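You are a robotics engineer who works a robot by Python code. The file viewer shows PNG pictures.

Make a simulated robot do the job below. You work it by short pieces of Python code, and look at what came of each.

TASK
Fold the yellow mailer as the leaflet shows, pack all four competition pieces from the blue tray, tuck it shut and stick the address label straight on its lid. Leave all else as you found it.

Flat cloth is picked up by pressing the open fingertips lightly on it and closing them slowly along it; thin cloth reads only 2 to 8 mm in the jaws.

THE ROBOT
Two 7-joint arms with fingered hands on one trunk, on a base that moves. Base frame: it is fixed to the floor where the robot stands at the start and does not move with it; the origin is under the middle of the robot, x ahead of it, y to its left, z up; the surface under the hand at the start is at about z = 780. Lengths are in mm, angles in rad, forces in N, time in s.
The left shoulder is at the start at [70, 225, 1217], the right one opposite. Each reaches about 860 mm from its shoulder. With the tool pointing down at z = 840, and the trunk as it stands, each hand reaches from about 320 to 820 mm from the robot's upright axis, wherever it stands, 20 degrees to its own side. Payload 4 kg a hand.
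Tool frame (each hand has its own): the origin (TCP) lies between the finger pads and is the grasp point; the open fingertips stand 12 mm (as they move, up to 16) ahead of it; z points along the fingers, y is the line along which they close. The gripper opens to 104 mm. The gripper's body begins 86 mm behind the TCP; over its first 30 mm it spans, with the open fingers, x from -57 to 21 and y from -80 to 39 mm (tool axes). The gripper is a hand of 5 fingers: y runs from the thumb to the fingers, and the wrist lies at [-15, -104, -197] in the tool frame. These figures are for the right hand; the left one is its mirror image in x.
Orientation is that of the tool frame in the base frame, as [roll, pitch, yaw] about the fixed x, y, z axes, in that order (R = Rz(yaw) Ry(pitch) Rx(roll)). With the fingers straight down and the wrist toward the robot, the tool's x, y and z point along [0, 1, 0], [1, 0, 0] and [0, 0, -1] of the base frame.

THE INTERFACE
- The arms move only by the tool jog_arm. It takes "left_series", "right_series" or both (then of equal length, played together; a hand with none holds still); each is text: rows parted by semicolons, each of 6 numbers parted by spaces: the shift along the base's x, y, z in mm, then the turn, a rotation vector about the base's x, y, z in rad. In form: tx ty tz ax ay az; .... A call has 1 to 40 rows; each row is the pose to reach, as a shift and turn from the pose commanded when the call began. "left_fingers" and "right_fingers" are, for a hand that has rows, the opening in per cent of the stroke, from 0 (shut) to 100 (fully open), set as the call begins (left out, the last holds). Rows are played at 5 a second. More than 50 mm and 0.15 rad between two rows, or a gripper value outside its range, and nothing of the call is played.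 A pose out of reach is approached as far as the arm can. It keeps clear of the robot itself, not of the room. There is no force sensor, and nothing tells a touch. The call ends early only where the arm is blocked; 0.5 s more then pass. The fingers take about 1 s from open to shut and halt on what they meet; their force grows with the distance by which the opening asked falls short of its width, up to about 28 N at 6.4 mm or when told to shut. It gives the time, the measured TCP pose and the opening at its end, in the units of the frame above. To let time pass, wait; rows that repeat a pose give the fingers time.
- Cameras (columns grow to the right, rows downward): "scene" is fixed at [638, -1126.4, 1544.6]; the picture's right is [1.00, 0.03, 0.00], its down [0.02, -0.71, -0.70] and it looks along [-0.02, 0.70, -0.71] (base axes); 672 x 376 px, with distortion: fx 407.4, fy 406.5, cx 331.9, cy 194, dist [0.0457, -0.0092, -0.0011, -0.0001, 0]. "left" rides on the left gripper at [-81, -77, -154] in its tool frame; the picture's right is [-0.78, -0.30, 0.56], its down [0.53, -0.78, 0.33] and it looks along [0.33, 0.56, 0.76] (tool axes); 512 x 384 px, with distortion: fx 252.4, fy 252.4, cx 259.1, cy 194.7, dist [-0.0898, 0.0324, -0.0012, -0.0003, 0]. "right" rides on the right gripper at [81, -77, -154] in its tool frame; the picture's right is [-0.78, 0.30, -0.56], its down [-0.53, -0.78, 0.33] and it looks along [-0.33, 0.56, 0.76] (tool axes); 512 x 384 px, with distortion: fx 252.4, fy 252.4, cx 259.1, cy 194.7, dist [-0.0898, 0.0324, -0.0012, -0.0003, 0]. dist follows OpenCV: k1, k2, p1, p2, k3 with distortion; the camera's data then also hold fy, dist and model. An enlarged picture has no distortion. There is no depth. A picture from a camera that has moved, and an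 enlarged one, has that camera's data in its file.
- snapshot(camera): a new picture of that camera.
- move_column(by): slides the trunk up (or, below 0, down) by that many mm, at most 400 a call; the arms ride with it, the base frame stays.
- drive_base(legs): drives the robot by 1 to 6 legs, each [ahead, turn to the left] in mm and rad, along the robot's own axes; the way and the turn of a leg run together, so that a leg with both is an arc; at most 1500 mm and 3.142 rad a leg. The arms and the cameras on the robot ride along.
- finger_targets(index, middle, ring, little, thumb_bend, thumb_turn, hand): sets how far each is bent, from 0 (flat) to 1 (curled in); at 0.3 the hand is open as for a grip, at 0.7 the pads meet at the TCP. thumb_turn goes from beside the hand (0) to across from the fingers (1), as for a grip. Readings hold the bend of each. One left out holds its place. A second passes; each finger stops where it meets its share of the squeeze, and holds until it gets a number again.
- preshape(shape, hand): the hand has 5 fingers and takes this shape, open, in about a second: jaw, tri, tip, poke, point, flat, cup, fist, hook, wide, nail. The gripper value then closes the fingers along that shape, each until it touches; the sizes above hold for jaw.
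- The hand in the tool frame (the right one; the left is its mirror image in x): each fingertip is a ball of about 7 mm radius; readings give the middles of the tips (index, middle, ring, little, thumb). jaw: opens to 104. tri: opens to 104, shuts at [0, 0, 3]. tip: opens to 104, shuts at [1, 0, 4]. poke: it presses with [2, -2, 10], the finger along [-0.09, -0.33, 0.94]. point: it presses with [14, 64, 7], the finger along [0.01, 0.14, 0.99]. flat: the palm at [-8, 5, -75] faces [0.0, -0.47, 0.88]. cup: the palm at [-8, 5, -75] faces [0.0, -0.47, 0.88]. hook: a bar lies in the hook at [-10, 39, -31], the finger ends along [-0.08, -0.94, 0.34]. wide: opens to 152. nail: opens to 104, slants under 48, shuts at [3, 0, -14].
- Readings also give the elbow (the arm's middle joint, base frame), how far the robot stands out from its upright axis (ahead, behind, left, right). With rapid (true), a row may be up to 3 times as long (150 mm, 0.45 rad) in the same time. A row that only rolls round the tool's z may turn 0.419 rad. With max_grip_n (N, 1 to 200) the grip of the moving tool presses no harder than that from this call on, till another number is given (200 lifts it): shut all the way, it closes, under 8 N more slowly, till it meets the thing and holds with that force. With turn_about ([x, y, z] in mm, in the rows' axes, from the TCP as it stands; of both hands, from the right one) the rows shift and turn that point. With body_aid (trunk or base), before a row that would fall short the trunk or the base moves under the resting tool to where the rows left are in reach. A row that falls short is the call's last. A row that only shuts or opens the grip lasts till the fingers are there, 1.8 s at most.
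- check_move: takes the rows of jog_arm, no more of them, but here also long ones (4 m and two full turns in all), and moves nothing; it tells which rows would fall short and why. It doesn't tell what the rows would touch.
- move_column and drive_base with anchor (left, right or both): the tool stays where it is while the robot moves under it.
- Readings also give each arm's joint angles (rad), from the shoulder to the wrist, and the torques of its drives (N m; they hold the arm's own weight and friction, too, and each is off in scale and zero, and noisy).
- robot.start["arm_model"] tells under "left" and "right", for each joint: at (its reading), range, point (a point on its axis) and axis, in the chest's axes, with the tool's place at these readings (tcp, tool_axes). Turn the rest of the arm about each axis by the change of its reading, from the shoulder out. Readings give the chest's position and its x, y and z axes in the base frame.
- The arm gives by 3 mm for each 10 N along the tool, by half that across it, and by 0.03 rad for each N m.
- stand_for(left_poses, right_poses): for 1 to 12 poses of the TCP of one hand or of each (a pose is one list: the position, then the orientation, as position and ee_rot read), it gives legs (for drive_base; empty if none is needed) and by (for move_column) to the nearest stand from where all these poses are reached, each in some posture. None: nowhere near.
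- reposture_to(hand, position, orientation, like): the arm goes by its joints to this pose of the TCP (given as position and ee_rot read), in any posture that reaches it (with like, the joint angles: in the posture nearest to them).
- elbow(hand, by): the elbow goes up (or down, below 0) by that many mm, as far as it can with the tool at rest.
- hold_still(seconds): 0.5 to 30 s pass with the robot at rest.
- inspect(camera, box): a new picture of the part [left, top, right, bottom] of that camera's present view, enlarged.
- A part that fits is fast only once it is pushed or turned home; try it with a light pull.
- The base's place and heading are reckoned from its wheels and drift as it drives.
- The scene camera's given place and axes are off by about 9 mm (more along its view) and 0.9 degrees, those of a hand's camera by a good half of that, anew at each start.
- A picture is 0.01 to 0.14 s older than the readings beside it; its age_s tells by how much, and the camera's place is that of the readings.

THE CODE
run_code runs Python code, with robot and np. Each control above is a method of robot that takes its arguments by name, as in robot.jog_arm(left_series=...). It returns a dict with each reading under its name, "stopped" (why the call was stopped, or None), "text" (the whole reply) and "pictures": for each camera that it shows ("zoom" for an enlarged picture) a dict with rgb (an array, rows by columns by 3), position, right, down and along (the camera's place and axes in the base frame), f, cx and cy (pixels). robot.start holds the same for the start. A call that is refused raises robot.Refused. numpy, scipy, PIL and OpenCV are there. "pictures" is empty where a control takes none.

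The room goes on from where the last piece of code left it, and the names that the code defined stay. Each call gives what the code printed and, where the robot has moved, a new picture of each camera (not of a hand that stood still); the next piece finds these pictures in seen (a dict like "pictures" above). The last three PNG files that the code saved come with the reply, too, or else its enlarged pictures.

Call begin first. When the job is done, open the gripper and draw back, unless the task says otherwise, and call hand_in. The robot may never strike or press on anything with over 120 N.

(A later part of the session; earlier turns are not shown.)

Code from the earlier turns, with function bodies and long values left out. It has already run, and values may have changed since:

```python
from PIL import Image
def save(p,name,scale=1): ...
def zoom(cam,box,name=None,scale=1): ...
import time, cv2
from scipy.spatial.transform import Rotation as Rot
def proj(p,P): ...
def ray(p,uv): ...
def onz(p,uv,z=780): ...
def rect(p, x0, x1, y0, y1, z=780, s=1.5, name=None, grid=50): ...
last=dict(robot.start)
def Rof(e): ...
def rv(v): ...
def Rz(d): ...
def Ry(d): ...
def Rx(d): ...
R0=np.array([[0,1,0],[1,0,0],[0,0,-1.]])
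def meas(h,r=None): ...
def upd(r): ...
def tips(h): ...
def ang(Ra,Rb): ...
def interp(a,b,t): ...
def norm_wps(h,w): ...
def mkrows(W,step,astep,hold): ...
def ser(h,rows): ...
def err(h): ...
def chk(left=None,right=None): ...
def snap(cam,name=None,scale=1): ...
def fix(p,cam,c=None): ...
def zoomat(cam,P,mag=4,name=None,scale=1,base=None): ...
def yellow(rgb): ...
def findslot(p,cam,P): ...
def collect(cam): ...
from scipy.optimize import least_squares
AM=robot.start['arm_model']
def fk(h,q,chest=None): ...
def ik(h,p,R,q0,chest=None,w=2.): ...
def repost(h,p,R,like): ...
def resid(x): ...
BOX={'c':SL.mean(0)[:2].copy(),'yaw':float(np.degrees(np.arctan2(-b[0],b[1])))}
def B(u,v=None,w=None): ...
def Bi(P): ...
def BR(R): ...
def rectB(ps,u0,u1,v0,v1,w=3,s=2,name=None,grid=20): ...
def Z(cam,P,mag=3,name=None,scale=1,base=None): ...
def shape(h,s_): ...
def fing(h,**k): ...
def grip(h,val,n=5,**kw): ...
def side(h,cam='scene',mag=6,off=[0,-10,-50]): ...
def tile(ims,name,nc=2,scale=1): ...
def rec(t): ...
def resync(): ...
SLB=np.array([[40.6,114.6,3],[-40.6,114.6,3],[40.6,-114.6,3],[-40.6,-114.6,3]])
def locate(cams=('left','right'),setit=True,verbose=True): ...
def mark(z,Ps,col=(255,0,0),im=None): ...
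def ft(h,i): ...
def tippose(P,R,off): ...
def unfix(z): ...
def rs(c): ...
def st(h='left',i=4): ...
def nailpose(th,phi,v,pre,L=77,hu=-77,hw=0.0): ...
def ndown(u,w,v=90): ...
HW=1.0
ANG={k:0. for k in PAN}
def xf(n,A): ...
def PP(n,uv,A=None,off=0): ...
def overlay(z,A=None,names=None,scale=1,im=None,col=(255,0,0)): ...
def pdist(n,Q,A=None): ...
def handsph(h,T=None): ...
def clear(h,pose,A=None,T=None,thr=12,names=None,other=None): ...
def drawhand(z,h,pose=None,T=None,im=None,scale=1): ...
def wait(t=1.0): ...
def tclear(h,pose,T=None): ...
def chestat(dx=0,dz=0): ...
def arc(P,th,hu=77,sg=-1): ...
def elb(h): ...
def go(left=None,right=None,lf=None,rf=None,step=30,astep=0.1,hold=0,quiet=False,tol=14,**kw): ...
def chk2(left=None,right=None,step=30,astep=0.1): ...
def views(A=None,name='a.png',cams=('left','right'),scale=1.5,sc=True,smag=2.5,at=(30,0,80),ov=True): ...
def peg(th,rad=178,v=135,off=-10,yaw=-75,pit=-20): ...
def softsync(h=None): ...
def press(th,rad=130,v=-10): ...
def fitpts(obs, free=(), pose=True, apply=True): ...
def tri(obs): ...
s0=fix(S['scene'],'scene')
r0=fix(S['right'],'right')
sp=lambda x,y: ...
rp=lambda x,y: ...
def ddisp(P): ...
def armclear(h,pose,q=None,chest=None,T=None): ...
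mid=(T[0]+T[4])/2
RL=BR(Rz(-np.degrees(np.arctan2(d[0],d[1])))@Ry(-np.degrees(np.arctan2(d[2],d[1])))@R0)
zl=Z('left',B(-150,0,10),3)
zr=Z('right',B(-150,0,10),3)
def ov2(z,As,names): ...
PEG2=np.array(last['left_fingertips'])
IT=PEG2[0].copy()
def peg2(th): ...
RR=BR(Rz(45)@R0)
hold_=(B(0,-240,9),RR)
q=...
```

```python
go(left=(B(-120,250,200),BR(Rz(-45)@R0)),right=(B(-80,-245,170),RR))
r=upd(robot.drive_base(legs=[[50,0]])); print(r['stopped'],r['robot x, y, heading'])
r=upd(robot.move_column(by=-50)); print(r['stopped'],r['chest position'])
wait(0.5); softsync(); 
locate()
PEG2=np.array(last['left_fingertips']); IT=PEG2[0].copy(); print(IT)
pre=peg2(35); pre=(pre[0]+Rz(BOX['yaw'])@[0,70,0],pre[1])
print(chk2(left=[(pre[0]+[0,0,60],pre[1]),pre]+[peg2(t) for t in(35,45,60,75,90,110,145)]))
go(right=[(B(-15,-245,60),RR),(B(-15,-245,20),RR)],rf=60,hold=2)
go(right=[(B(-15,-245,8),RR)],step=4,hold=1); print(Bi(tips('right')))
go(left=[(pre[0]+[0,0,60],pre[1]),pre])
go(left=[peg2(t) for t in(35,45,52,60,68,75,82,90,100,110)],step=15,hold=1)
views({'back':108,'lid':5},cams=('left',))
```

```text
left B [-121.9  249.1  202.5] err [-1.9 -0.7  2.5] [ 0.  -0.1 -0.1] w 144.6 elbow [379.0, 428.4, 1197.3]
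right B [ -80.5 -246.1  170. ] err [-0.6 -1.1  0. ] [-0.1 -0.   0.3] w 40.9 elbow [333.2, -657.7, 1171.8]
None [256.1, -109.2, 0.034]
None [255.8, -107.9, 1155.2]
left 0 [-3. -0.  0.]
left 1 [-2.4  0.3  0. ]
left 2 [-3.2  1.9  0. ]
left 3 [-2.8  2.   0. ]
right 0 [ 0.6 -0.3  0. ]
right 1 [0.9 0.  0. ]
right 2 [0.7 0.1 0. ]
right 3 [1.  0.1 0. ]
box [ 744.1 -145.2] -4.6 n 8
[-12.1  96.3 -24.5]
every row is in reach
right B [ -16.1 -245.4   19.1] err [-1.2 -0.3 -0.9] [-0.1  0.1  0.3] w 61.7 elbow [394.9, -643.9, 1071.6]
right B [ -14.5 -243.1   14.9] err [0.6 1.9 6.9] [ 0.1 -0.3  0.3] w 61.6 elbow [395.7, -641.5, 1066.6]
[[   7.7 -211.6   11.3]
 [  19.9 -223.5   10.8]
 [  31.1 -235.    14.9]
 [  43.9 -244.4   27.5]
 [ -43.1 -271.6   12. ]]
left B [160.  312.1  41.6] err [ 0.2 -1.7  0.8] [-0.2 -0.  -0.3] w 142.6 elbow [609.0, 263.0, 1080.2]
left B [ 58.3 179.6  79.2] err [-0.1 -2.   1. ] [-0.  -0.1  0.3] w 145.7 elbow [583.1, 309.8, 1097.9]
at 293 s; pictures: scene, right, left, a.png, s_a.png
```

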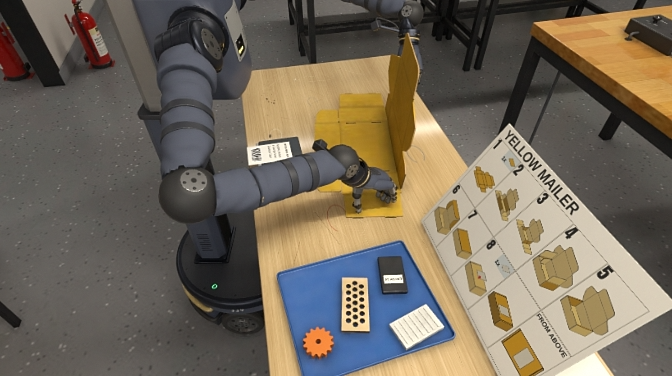

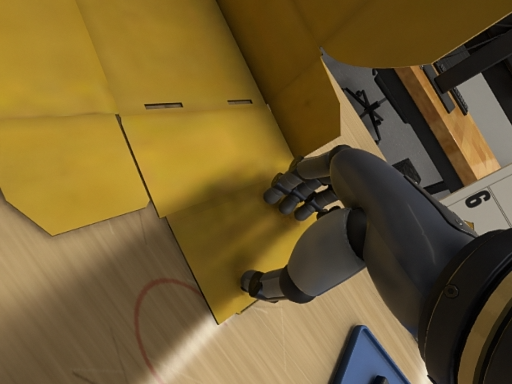

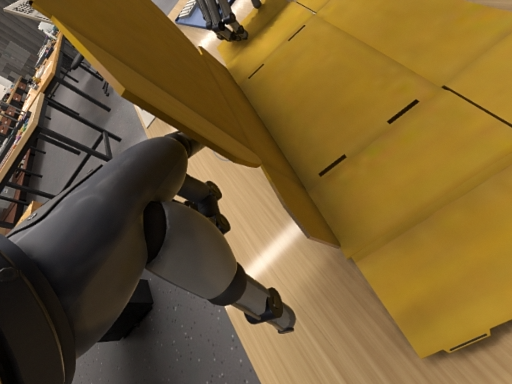

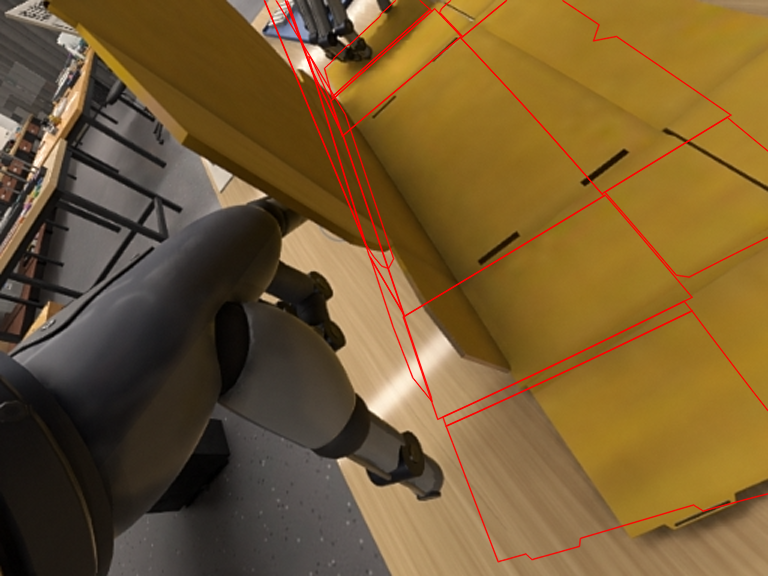

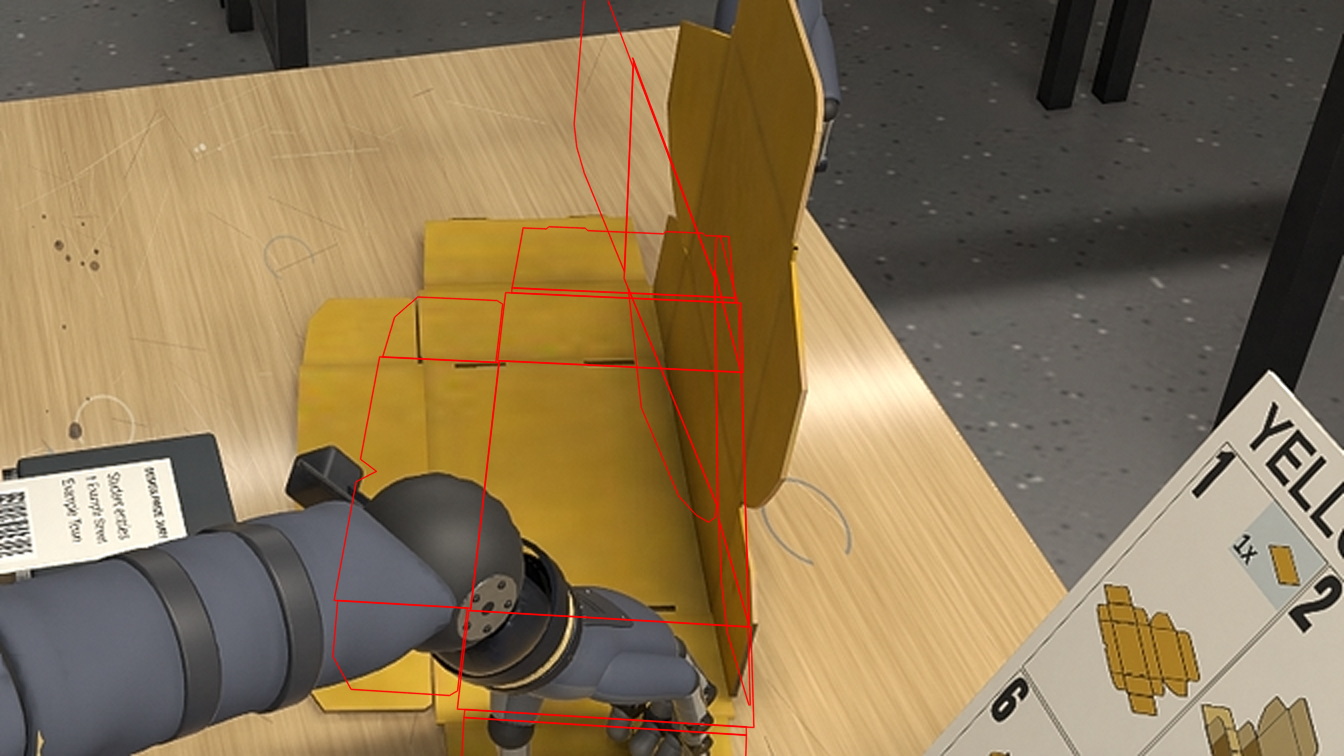

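```python
p=peg2(80)
go(left=[peg2(95),p,(p[0]+Rz(BOX['yaw'])@[25,60,0],p[1]),(p[0]+Rz(BOX['yaw'])@[25,140,20],p[1])],step=20)
go(right=[(B(-15,-245,60),RR),(B(-60,-170,170),BR(Rz(35)@R0))],left=[(B(0,330,170),BR(Rz(-60)@R0)),(B(-90,230,170),BR(Rz(-40)@R0))],hold=2)
def blobs(cam):
    z=fix(snap(cam),cam); m=(~yellow(z['rgb'])).astype(np.uint8); n,lab,st_,cen=cv2.connectedComponentsWithStats(m); out=[]
    for i in range(1,n):
        if 6<st_[i,4]<500:
            ys,xs=np.nonzero(lab==i); pts=np.array([onz(z,(a_,b_),782.5) for a_,b_ in zip(xs,ys)])[:,:2]
            c=pts.mean(0); w,V=np.linalg.eigh(np.cov(pts.T)); L=np.sqrt(12*w[1]); Wd=np.sqrt(12*max(w[0],0))
            if 22<L<42 and Wd<10 and np.linalg.norm(c-BOX['c'])<300: out.append(c)
    return out
def relocate(cams=('left','right')):
    pts=np.array([c for cam in cams for c in blobs(cam)]); best=None
    for a in pts:
        for b in pts:
            for i in range(4):
                for j in range(4):
                    if i==j: continue
                    d0=SLB[j,:2]-SLB[i,:2]; d=b-a
                    if abs(np.linalg.norm(d)-np.linalg.norm(d0))>7: continue
                    yaw=np.degrees(np.arctan2(d0[0]*d[1]-d0[1]*d[0],d0@d))
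                    if abs(yaw-BOX['yaw'])>45: continue
                    R=Rz(yaw)[:2,:2]; c=a-R@SLB[i,:2]; Q=SLB[:,:2]@R.T+c
                    sc_=sum(np.linalg.norm(Q-p_,axis=1).min()<7 for p_ in pts)-np.linalg.norm(c-BOX['c'])/200
                    if best is None or sc_>best[0]: best=(sc_,c,yaw)
    if best is None: print('no slots',pts); return
    BOX['c']=best[1]; BOX['yaw']=float(best[2]); print('coarse',best); return locate(cams)
relocate()
shape('right','flat'); wait(1); print(last['right_fingertips'])
views()
```

```text
left B [123.4 340.3 103.5] err [0.9 0.4 0.8] [-0.3 -0.  -0.1] w 143.6 elbow [588.4, 305.8, 1110.3]
left B [-90.7 229.  169.8] err [-0.8 -0.9 -0.2] [ 0.  -0.1 -0.1] w 143.6 elbow [431.4, 429.3, 1153.7]
right B [ -62.2 -170.3  168.9] err [-2.2 -0.1 -1.1] [-0.3  0.1 -0.1] w 62.5 elbow [432.8, -634.2, 1078.4]
coarse (np.float64(6.8379063301186545), array([ 711.8, -142.5]), np.float64(3.207675297512159))
left 0 [-0.7 -0.1 -0. ]
left 1 [-0.3  1.  -0. ]
left 2 [-4.3  1.2 -0. ]
left 3 [-3.8  2.4 -0. ]
right 0 [ 0.5 -1.4 -0. ]
right 1 [ 0.4 -0.  -0. ]
right 2 [-3.2 -1.9 -0. ]
right 3 [-3.3 -0.7 -0. ]
box [ 709.9 -142.5] 2.3 n 8
[[11.9, 95.7, -25.6], [-10.3, 105.8, -18.1], [-32.6, 98.1, -24.2], [-55.3, 74.7, -35.4], [39.8, 56.7, -46.8]]
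at 301 s; pictures: scene, right, left, a.png, s_a.png
```

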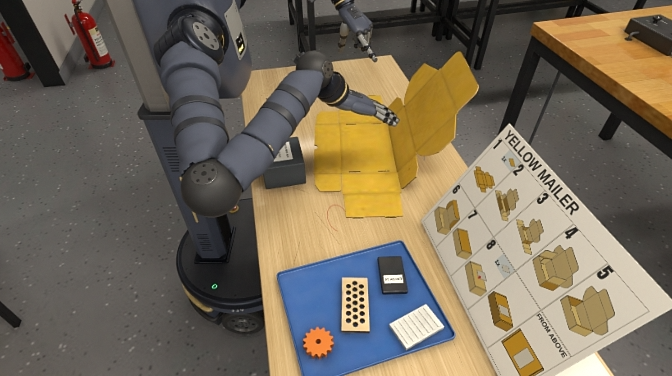

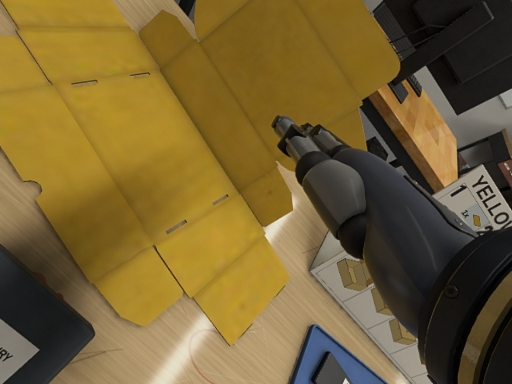

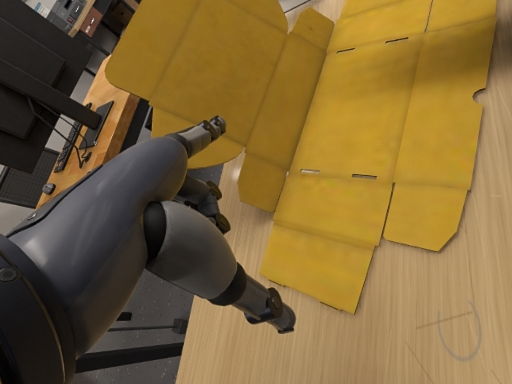

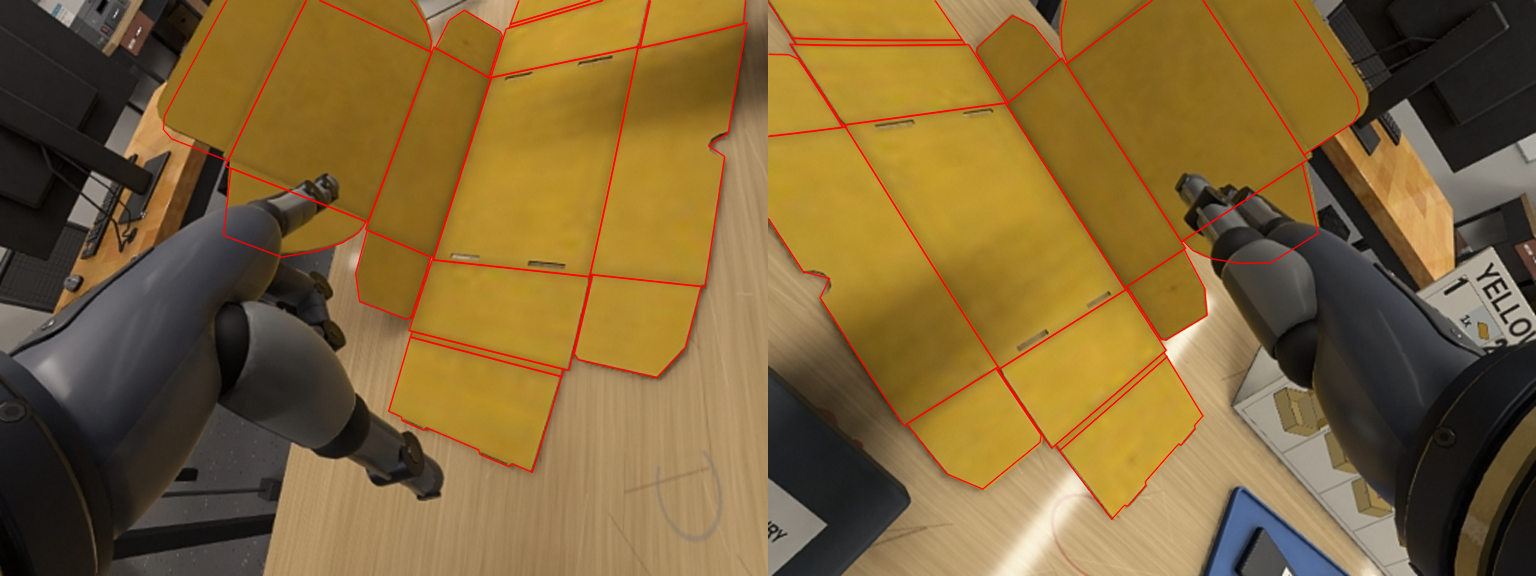

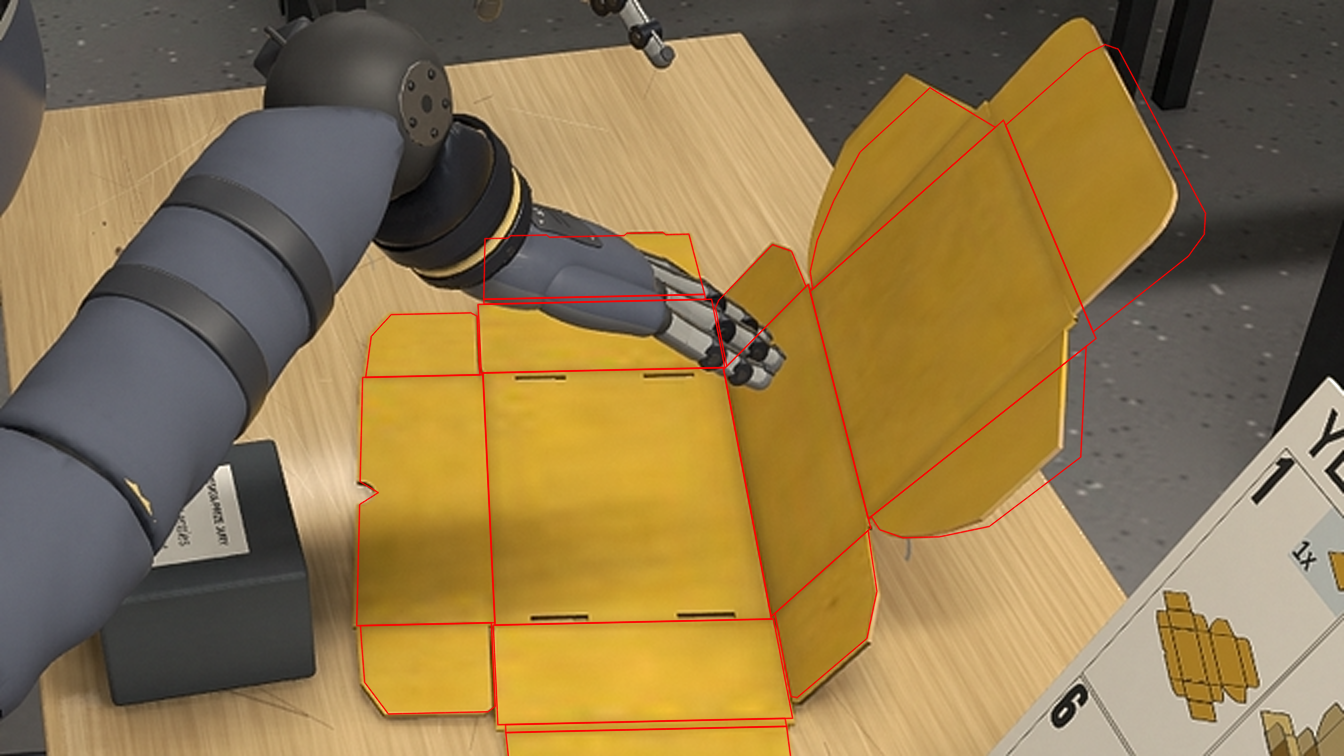

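```python
ANG.update(back=52,lid=3)
FLAT=np.array(last['right_fingertips'])
for u,v,yaw,pit in[(66,70,0,-15),(66,70,15,-15),(66,70,25,-15),(66,75,35,-15),(66,70,25,-12),(66,70,25,-18)]:
    R=BR(Rz(yaw)@Ry(pit)@R0); pose=tippose(B(u,v,9),R,FLAT[1]); print((u,v,yaw,pit),armclear('right',pose,T=FLAT),Bi(pose[0]+FLAT@R.T)[:,2])
    for a in(125,135,142): print('   ',a,clear('right',pose,{'back':a,'lid':6},T=FLAT,names=['back','lid','flap','wingR','wingL'],thr=20,other=(peg2(a),None)))
```

```text
(66, 70, 0, -15) ik 0 q4 1.92 q6 -1.55 elbow [ 471. -388.  866.] disp: hand 69 fore -37 [13.6  9.  12.9 17.7 24. ]
    125 back:middle2 -5+ | lid:index0 9+ | wingL:index0 18+ | table:middle2 2 | HAND index0-index2 28
    135 back:middle1 -8+ | lid:index0 -1+ | wingL:index0 13+ | table:middle2 2 | HAND index0-index2 14
    142 back:middle0 -10- | lid:index0 -8+ | flap:wrist -11+ | wingL:index0 10+ | table:middle2 2 | HAND index0-index2 3
(66, 70, 15, -15) ik 0 q4 2.03 q6 -1.25 elbow [ 440. -441.  868.] disp: hand 20 fore -26 [13.6  9.  12.9 17.7 24. ]
    125 back:middle2 -5+ | lid:index0 11+ | table:middle2 2 | HAND index0-index2 29
    135 back:ring1 -9+ | lid:index0 -1+ | flap:wrist 18+ | table:middle2 2 | HAND index0-index2 16
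    142 back:index0 -10- | lid:palm -11+ | flap:wrist -16+ | table:middle2 2 | HAND index0-index2 8
(66, 70, 25, -15) ik 0 q4 2.06 q6 -1.05 elbow [ 426. -470.  876.] disp: hand 14 fore -18 [13.6  9.  12.9 17.7 24. ]
    125 back:ring2 -8+ | lid:ring0 10+ | table:middle2 2 | HAND index0-index2 31
    135 back:ring0 -10+ | lid:palm -3+ | flap:wrist 8+ | table:middle2 2 | HAND index0-index2 21
    142 back:index0 -10- | lid:palm -16+ | flap:wrist -24+ | table:middle2 2 | HAND index0-index2 14
(66, 75, 35, -15) ik 0 q4 2.05 q6 -0.89 elbow [ 429. -492.  889.] disp: hand 25 fore -10 [13.6  9.  12.9 17.7 24. ]
    125 back:ring1 -9+ | lid:palm 7+ | table:middle2 2 | HAND index0-index2 32
    135 back:middle1 -9+ | lid:palm -11+ | flap:wrist -6+ | wingR:wrist 13+ | table:middle2 2 | HAND index0-index2 23
    142 back:index0 -10- | lid:wrist -26+ | flap:wrist -36+ | wingR:wrist -1+ | table:middle2 2 | HAND index0-index2 18
(66, 70, 25, -12) ik 0 q4 2.08 q6 -1.13 elbow [ 441. -470.  882.] disp: hand 28 fore -8 [14.2  9.  13.4 19.5 26.9]
    125 back:ring2 -8+ | lid:ring0 7+ | table:middle2 2 | HAND index0-index2 28
    135 back:middle1 -9+ | lid:palm -9+ | flap:wrist -6+ | table:middle2 2 | HAND index0-index2 17
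    142 back:little0 -10+ | lid:flange -22+ | flap:wrist -38+ | table:middle2 2 | HAND index0-index2 12
(66, 70, 25, -18) ik 0 q4 2.04 q6 -0.97 elbow [ 411. -469.  871.] disp: hand 0 fore -27 [13.   9.  12.4 15.8 21.1]
    125 back:ring2 -7+ | lid:ring0 14+ | table:middle2 2 | HAND index0-index2 33
    135 back:ring1 -9- | lid:ring0 1+ | table:middle2 2 | HAND index0-index2 24
    142 back:middle0 -10- | lid:palm -11+ | flap:wrist -10+ | table:middle2 2 | HAND index0-index2 16
at 301 s; pictures: none, as the robot has not moved
```

```python
def ikz(h,p,R,q0,ez,chest=None):
    rg=np.array(AM[h]['range']); q0=np.clip(q0,rg[:,0]+.03,rg[:,1]-.03)
    def f(q):
        a,b,J=fk(h,q,chest); return np.r_[a-p,300*Rot.from_matrix(b@R.T).as_rotvec(),0.05*(J[3][2]-ez),0.3*(q-q0)]
    s=least_squares(f,q0,bounds=(rg[:,0]+.02,rg[:,1]-.02)); return s.x,np.linalg.norm(s.fun[:6])
q0=np.array(last['right_joint angles'])
for u,v,yaw,pit in[(40,75,10,-14),(40,75,20,-14),(30,75,20,-12),(30,80,10,-12)]:
    R=BR(Rz(yaw)@Ry(pit)@R0); pose=tippose(B(u,v,9),R,FLAT[1]); q,e=ikz('right',*pose,q0,1030)
    print((u,v,yaw,pit),round(e,1),armclear('right',pose,q=q,T=FLAT),np.round(q,2).tolist())
    for a in(135,142): print('   ',a,clear('right',pose,{'back':a,'lid':6},T=FLAT,names=['back','lid','flap','wingR','wingL'],thr=20,other=(peg2(a),None)))
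```

```text
(40, 75, 10, -14) 0.0 ik 0 q4 2.05 q6 -1.57 elbow [ 633. -382. 1030.] disp: hand 38 fore 25 [1.18, 0.24, -2.14, 2.05, 0.06, -1.57, 2.02]
    135 back:middle1 10+ | lid:ring0 13+ | table:middle2 2 | HAND index0-index2 20
    142 back:ring1 3+ | lid:index0 1+ | flap:wrist -4+ | wingL:index0 15+ | table:middle2 2 | HAND index0-index2 9
(40, 75, 20, -14) 0.0 ik 0 q4 2.11 q6 -1.37 elbow [ 619. -434. 1029.] disp: hand 12 fore 7 [1.16, 0.4, -2.11, 2.11, -0.07, -1.37, 1.85]
    135 back:ring1 7+ | lid:ring0 9+ | table:middle2 2 | HAND index0-index2 21
    142 back:ring0 0+ | lid:palm -2+ | flap:wrist -11+ | table:middle2 2 | HAND index0-index2 9
(30, 75, 20, -12) 0.0 ik 0 q4 2.14 q6 -1.39 elbow [ 619. -435. 1029.] disp: hand 20 fore 16 [1.16, 0.4, -2.1, 2.14, -0.02, -1.39, 1.83]
    135 back:ring1 13+ | lid:ring0 14+ | table:middle2 2 | HAND index0-index2 24
    142 back:ring1 5+ | lid:palm -0+ | flap:wrist -14+ | table:middle2 2 | HAND index0-index2 11
(30, 80, 10, -12) 0.0 ik 0 q4 2.07 q6 -1.59 elbow [ 634. -376. 1030.] disp: hand 48 fore 34 [1.19, 0.22, -2.12, 2.07, 0.1, -1.59, 2.01]
    135 back:ring1 16+ | lid:ring0 17+ | table:middle2 2 | HAND index0-index2 24
    142 back:ring1 8+ | lid:palm 4+ | flap:wrist -6+ | wingL:index0 13+ | table:middle2 2 | HAND index0-index2 11
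at 301 s; pictures: none, as the robot has not moved
```

```python
TL,e1=tri([(s0,(509.5,123.5)),(r0,(337,3))]); BL,e2=tri([(s0,(420,222)),(r0,(255,124))]); TR,e3=tri([(s0,(672,297)),(r0,(436,108))])
print(TL,e1,BL,e2,TR,e3)
ex=(TR-TL)/np.linalg.norm(TR-TL); ey=TL-BL; ey-=ex*(ey@ex); HL=np.linalg.norm(ey); ey/=HL; ez=np.cross(ex,ey); WL=np.linalg.norm(TR-TL)
def dleaf(P):
    q=np.stack([(P-BL)@ex,(P-BL)@ey,(P-BL)@ez],-1)
    return np.linalg.norm(np.stack([np.maximum(np.maximum(-q[...,0],q[...,0]-WL),0),np.maximum(np.maximum(-q[...,1],q[...,1]-HL),0),np.maximum(q[...,2],0)],-1),axis=-1)
print(ez)
def armclear(h,pose,q=None,chest=None,T=None):
    if q is None: q,e=ik(h,*pose,np.array(last[h+'_joint angles']),chest)
    else: e=0
    J=fk(h,q,chest)[2]; F=np.linspace(J[3],J[5],10); C,r,nm=handsph(h,T); P=pose[0]+C@pose[1].T
    return 'ik %.0f q4 %.2f q6 %.2f elbow %s disp: hand %.0f fore %.0f leaf %.0f'%(e,q[3],q[5],J[3].round(),(ddisp(P)-r).min(),(ddisp(F)-52).min(),min((dleaf(P)-r).min(),(dleaf(F)-52).min()))
MX=np.array([-1,1,1]); FLATL=FLAT*MX; PEGR=PEG2*MX
def peg3(th):
    yaw=np.interp(th,[50,90,110],[68,82,88]); v=-np.interp(th,[45,70,95],[150,115,80]); rad=np.interp(th,[45,90],[125,110])
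    return tippose(B(arc([77+rad,v,HW-9],th)),BR(Rz(yaw)@R0),PEGR[0])
for u,v,yaw,pit in[(35,-20,-30,-14),(35,-30,-20,-14),(35,-10,-15,-14),(35,-40,-30,-16)]:
    R=BR(Rz(yaw)@Ry(pit)@R0); pose=tippose(B(u,v,9),R,FLATL[1])
    print((u,v,yaw,pit),armclear('left',pose,T=FLATL))
    for a in(135,142): print('   ',a,clear('left',pose,{'back':a,'lid':6},T=FLATL,names=['back','lid','flap','wingR','wingL'],thr=20,other=(peg3(a),PEGR)))
for th in(35,45,60,90,120,145): print(th,armclear('right',peg3(th),T=PEGR),clear('right',peg3(th),{'back':max(52,th-2)},T=PEGR))
```

```text
[ 980.3 -413.7 1047.4] [3.2, 3.2] [ 834.6 -443.3  781.1] [1.8, 1.8] [1074.8 -814.  1046.3] [6.4, 6.4]
[-0.8 -0.2  0.5]
(35, -20, -30, -14) ik 0 q4 2.06 q6 -1.16 elbow [501. 267. 928.] disp: hand 28 fore 107 leaf 282
    135 back:ring1 7+ | lid:ring0 9+ | flap:wrist 17+ | table:middle2 2
    142 back:ring0 -1+ | lid:palm -5+ | flap:wrist -18+ | wingL:flange 6+ | table:middle2 2
(35, -30, -20, -14) ik 0 q4 2.00 q6 -1.41 elbow [525. 219. 923.] disp: hand -1 fore 61 leaf 269
    135 back:ring1 11+ | lid:ring0 12+ | table:middle2 2
    142 back:ring1 4+ | lid:palm 1+ | flap:wrist -8+ | table:middle2 2 | HAND index0-index2 37
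(35, -10, -15, -14) ik 0 q4 2.02 q6 -1.49 elbow [526. 218. 923.] disp: hand -1 fore 61 leaf 286
    135 back:ring1 12+ | lid:ring0 14+ | table:middle2 2
    142 back:ring1 5+ | lid:ring0 3+ | flap:wrist -4+ | table:middle2 2
(35, -40, -30, -16) ik 0 q4 2.02 q6 -1.16 elbow [503. 249. 920.] disp: hand 9 fore 87 leaf 264
    135 back:ring1 8+ | lid:ring0 10+ | table:middle2 2
    142 back:ring0 1+ | lid:palm -1+ | flap:wrist -9+ | table:middle2 2 | HAND index0-index2 37
35 ik 0 q4 1.12 q6 -1.35 elbow [ 550. -522. 1000.] disp: hand 261 fore 201 leaf -7 wingR:index0 1-
45 ik 0 q4 1.22 q6 -1.37 elbow [ 541. -535. 1004.] disp: hand 259 fore 211 leaf 8 wingR:index0 -9+
60 ik 0 q4 1.35 q6 -1.40 elbow [ 533. -544. 1005.] disp: hand 250 fore 217 leaf 36 lid:index2 10- | wingR:index2 -8-
90 ik 0 q4 1.52 q6 -1.45 elbow [ 526. -547. 1001.] disp: hand 229 fore 215 leaf 84 lid:index0 -5- | wingR:palm -15-
120 ik 0 q4 1.67 q6 -1.45 elbow [ 501. -564.  996.] disp: hand 200 fore 212 leaf 114 lid:index2 -2-
145 ik 0 q4 1.79 q6 -1.34 elbow [ 468. -582.  994.] disp: hand 160 fore 199 leaf 132 lid:index2 -2-
at 301 s; pictures: none, as the robot has not moved
```

```python
go(left=(B(-40,230,170),BR(Rz(-30)@R0)),right=(B(-20,-150,170),BR(Rz(30)@R0)))
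r=upd(robot.move_column(by=55)); print(r['stopped'],r['chest position'])
r=upd(robot.drive_base(legs=[[-80,0]])); print(r['stopped'],r['robot x, y, heading'])
shape('left','flat'); shape('right','jaw'); wait(0.5); softsync()
locate()
FLATL=np.array(last['left_fingertips']); RI=ft('right',1); print(FLATL)
def press(th,rad=130,v=0): return tippose(B(arc([77+rad,v,HW+10],th)),BR(Rz(5)@Ry(-25)@R0),RI)
RF=BR(Rz(-12)@Ry(-18)@R0)
def fl(u,w,v=85,R=None): return tippose(B(u,v,w),RF if R is None else R,FLATL[1])
for P in[(-180,10),(-118,10)]: print(armclear('left',fl(*P)),clear('left',fl(*P),names=['base'],thr=25,other=(press(30),None)))
print(clear('right',press(54),thr=20)); print(clear('right',press(30),{'back':30},thr=20))
print(chk2(left=[fl(-170,120),fl(-180,40),fl(-180,10),fl(-118,10)],right=[press(80),press(62),press(30)]))
```

```text
left B [-39.  228.4 170.8] err [ 1.1 -1.6  0.8] [ 0.1  0.  -0.1] w 143.6 elbow [440.7, 427.0, 1148.1]
right B [ -20.1 -150.   168.9] err [-0.1  0.  -1.1] [-0.1 -0.  -0.3] w 96.1 elbow [462.5, -616.1, 1053.1]
None [255.7, -108.0, 1213.3]
None [176.6, -109.1, 0.042]
left 0 [ 0.4 -2.5 -0. ]
left 1 [ 0.6 -2.6 -0. ]
left 2 [ 0.5 -2.2 -0. ]
left 3 [ 0.7 -2.4 -0. ]
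right 0 [ 1.4  0.4 -0. ]
right 1 [ 1.3  0.3 -0. ]
right 2 [ 1.3 -0.  -0. ]
right 3 [ 1.3 -0.3 -0. ]
box [ 710.9 -143.7] 2.32 n 8
[[-11.7  96.1 -25. ]
 [ 11.4 107.1 -19.6]
 [ 32.7  97.3 -24.5]
 [ 54.6  75.6 -35.7]
 [-40.9  56.3 -47.4]]
ik 0 q4 2.12 q6 -1.63 elbow [369. 271. 951.] disp: hand 85 fore 178 leaf 474 table:middle2 4
ik 0 q4 2.08 q6 -1.49 elbow [390. 280. 969.] disp: hand 78 fore 161 leaf 436 table:middle2 4
lid:middle2 3+
base:thumb2 16+ | back:thumb2 14+ | lid:middle2 -2+ | table:thumb2 20
left hand would fall short: row 2, 3, 4, 5, 6, 7, 8, 9, 10, 11, 12, 13, 14, 15, 16, 17, 18 (row 2: joint 4 at its end (1 is at the shoulder); short by 29.0 mm and 0.052 rad; another posture of the arm reaches the last pose; with body_aid the robot looks for a place from which the rows are in reach)
at 310 s; pictures: scene, right, left, 622_zoom.png, 623_zoom.png, 624_zoom.png
```

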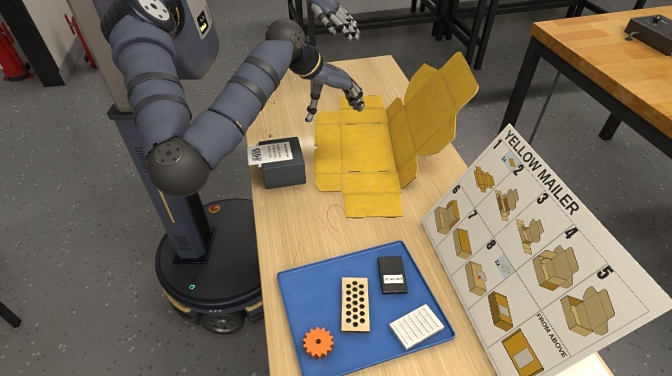

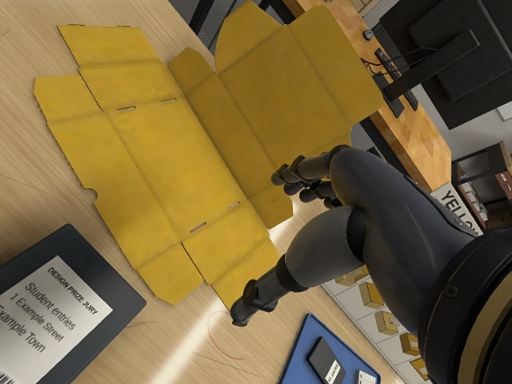

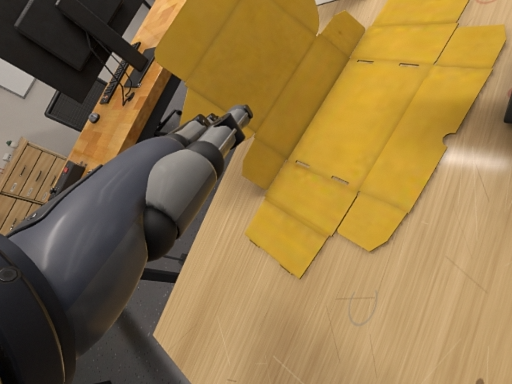

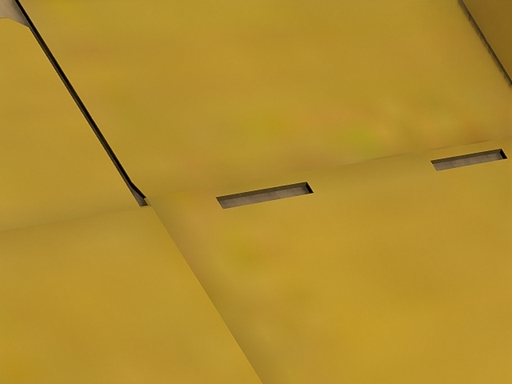

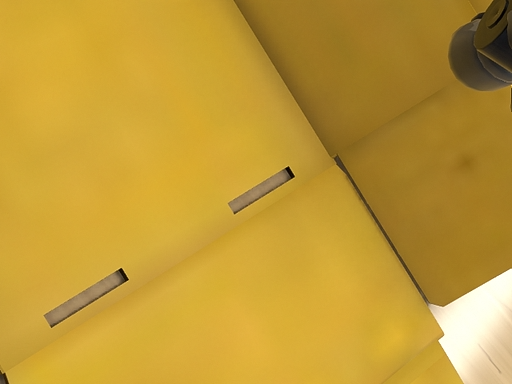

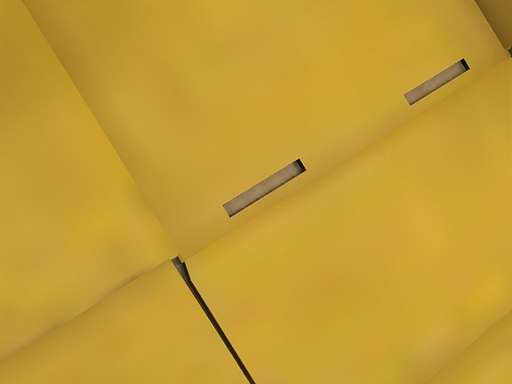

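```python
def nopic(): Image.fromarray(np.zeros((8,8,3),np.uint8)).save('n.png')
grip('right',35); RI=ft('right',1)
wl=[fl(-10,70,250,BR(Rz(-25)@Ry(-12)@R0)),fl(-175,45,200),fl(-180,14,85)]
t=chk2(left=wl); print(t)
if 'every row' in t:
    go(left=wl)
    go(right=[press(80),press(62)])
    go(right=[press(t) for t in(55,48,41,37)],step=10,hold=1)
    go(left=[fl(-150,10.5),fl(-118,10.5)],step=12,hold=1); print(Bi(tips('left')))
    views(cams=('left',),ov=False)
```

```text
every row is in reach
left B [-276.4   94.2  -35.8] err [-0.4  0.4  1.9] [ 0.   0.1 -0. ] w 0.0 elbow [294.9, 286.9, 934.6]
right B [103.1  10.  113.5] err [-0.8  1.  -0.3] [-0.2  0.3 -0.1] w 36.3 elbow [465.9, -418.3, 972.6]
right B [148.2   9.7  79.9] err [-1.3  0.7 -0.7] [-0.1  0.1  0.1] w 36.3 elbow [481.7, -398.0, 980.9]
left B [-214.9   94.   -39.5] err [-0.8  0.2  1.7] [-0.2  0.2  0. ] w 0.0 elbow [328.5, 288.3, 948.8]
[[-135.3   65.4   13.8]
 [-118.6   85.5   11.9]
 [-124.8  108.5   13.5]
 [-143.8  135.    17.4]
 [-185.1   46.2   23. ]]
at 324 s; pictures: scene, right, left, a.png, s_a.png
```

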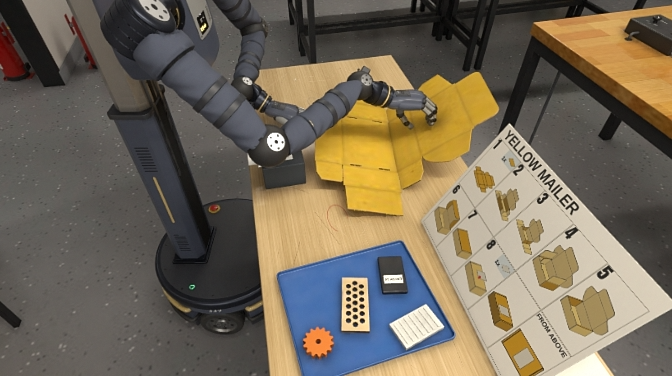

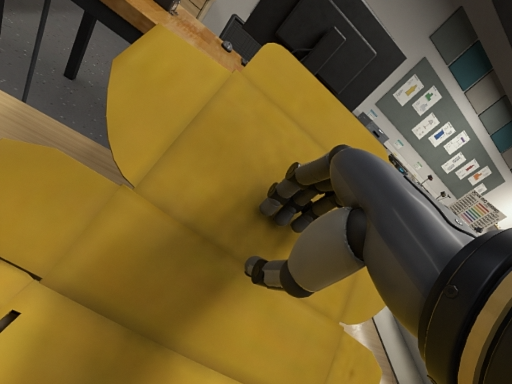

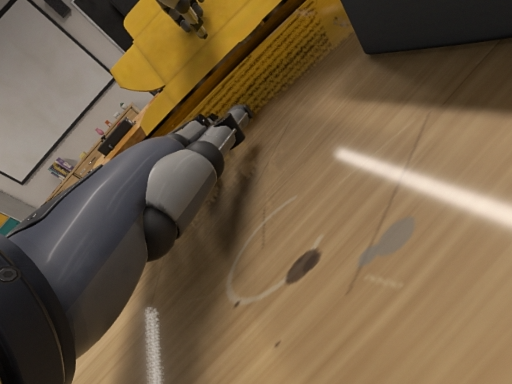

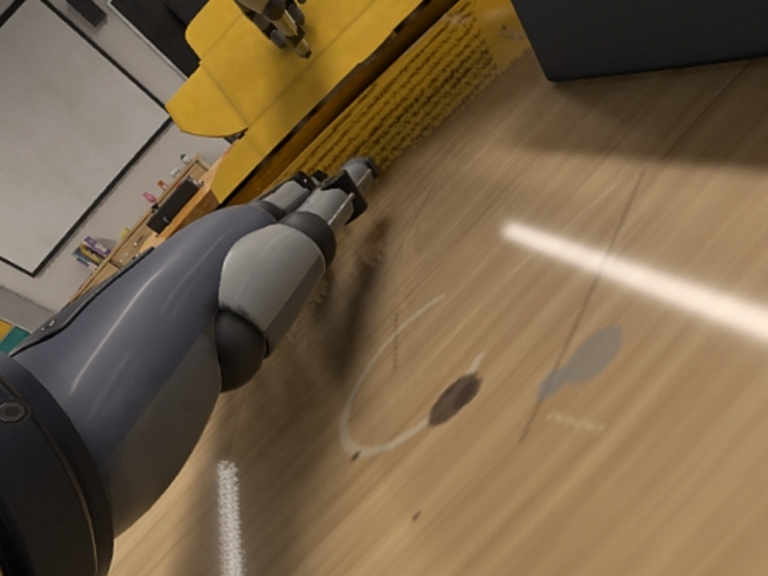

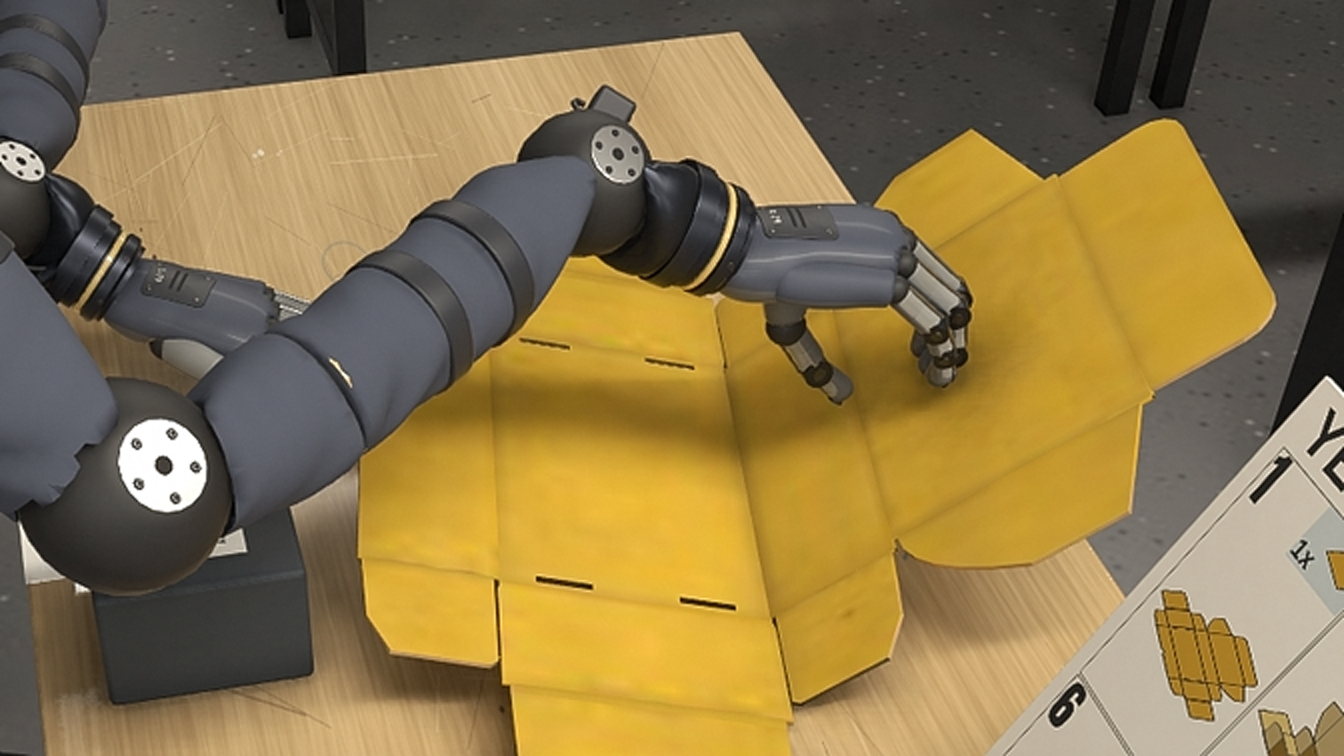

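```python
RR=BR(Rz(70)@R0)
go(right=[press(45),press(55),press(68),press(85),(B(15,15,110),RR)],step=20)
go(right=[(B(15,15,50),RR)],rf=100,hold=3)
go(right=[(B(16,15,20),RR)],step=8)
go(right=[(B(16,15,7),RR)],step=4,hold=1); print(Bi(tips('right')))
relocate(('right',))
print(Bi(tips('left')))
views({'front':24},cams=('left','right'),sc=False)
```

```text
right B [ 13.1  15.7 109.8] err [-1.9  0.7 -0.2] [-0.   0.1  0.1] w 36.3 elbow [516.7, -478.1, 1074.9]
right B [12.4 13.7 48. ] err [-2.6 -1.4 -2. ] [ 0.1 -0.1  0.1] w 96.5 elbow [505.2, -471.5, 1045.8]
right B [13.1 15.3 21. ] err [-2.9  0.2  1. ] [-0.3  0.2 -0.1] w 96.5 elbow [502.7, -462.5, 1035.2]
right B [16.5 15.9 13.5] err [0.5 0.9 6.5] [ 0.3 -0.5 -0.3] w 95.1 elbow [500.8, -456.3, 1037.8]
[[ 31.4  72.5  11.1]
 [ 47.   67.7  10.6]
 [ 62.1  61.8  14.7]
 [ 76.4  54.6  32.8]
 [ -5.2 -39.2  12.7]]
coarse (np.float64(1.9823938053078012), array([ 708.9, -140.8]), np.float64(-0.509975995030962))
right 0 [1. 3. 0.]
right 1 [0.9 2.8 0. ]
box [ 710.2 -137.9] -0.32 n 2
[[-138.3   53.7   13.3]
 [-124.    74.5    8.6]
 [-129.1   97.8   13.4]
 [-150.1  122.9   17. ]
 [-187.1   32.2   22.6]]
at 334 s; pictures: scene, right, a.png
```

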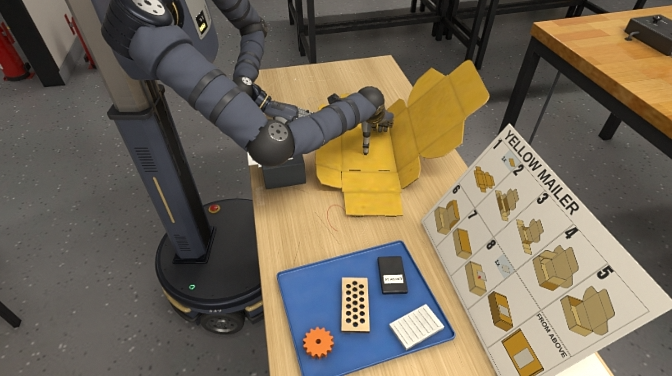

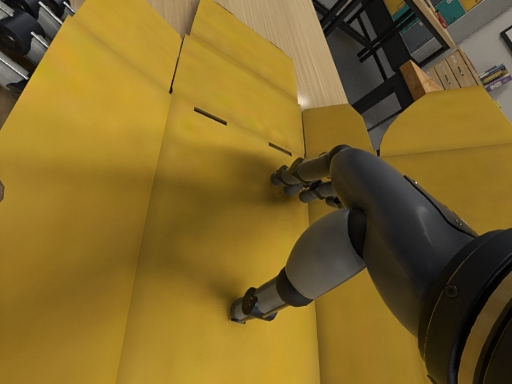

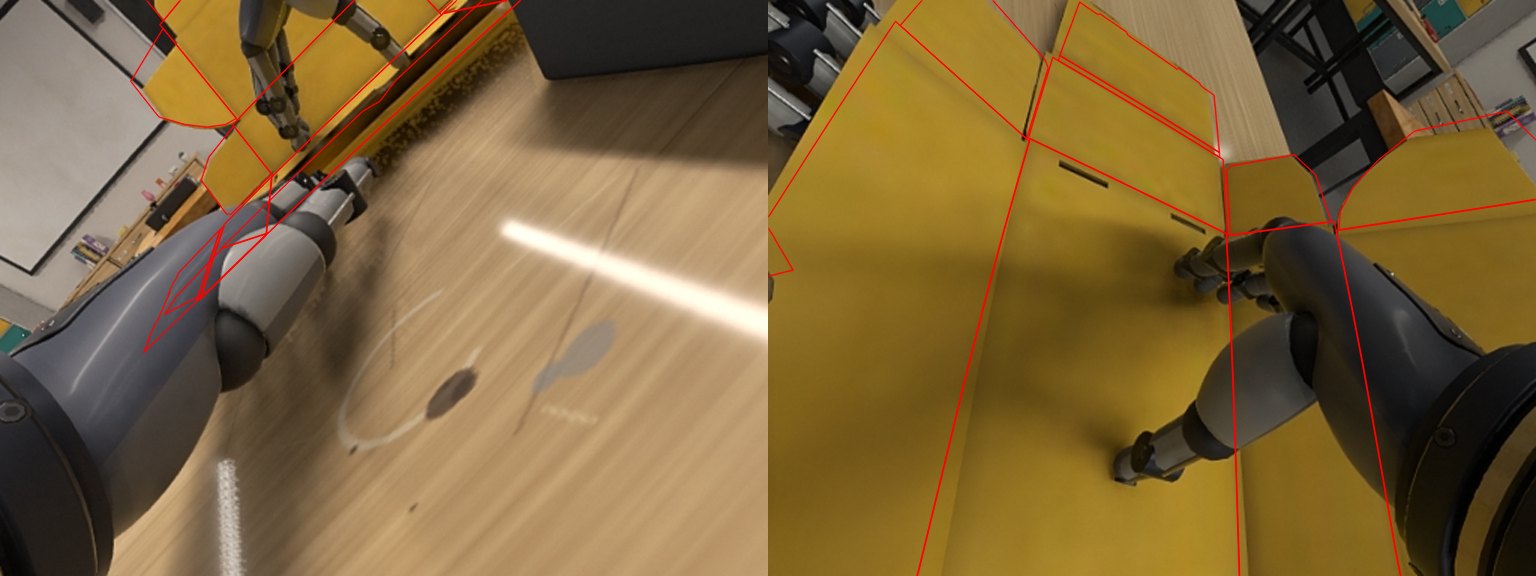

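```python
BOX['c']=np.array([711.,-141.5]); BOX['yaw']=1.7
def fw(th,s,v=70,yaw=-8,pit=-18,off=9):
    t=np.radians(th); P=np.array([-77-s*np.cos(t)-off*np.sin(t),v,HW+s*np.sin(t)-off*np.cos(t)])
    return tippose(B(P),BR(Rz(yaw)@Ry(pit)@R0),FLATL[1])
wl=[fw(27,46,80),fw(36,52,75),fw(48,56),fw(60,58),fw(72,58),fw(84,58),fw(96,58)]
print(clear('left',wl[-1],{'front':96},other=(meas('right'),None)),armclear('left',wl[0]),chk2(left=wl))
go(left=wl[:4],step=8,hold=1)
z1=overlay(fix(snap('left'),'left'),{'front':60},scale=1.5)
go(left=wl[4:],step=8,hold=1)
z2=overlay(fix(snap('left'),'left'),{'front':96},scale=1.5)
tile([z1,z2],'b.png')
views({'front':96},cams=('right',))
```

```text
front:middle2 1- ik 0 q4 2.07 q6 -1.44 elbow [324. 275. 937.] disp: hand 65 fore 147 leaf 436 every row is in reach
left B [-214.9   72.8   -6.5] err [-4.7  0.6 -1.5] [-0.1  0.6  0.2] w 0.0 elbow [335.3, 267.5, 934.3]
left B [-179.3   70.6    8.9] err [-2.9 -1.5  1. ] [-0.1 -0.1 -0.2] w 0.0 elbow [350.4, 269.3, 941.4]
at 343 s; pictures: scene, left, b.png, a.png, s_a.png
```

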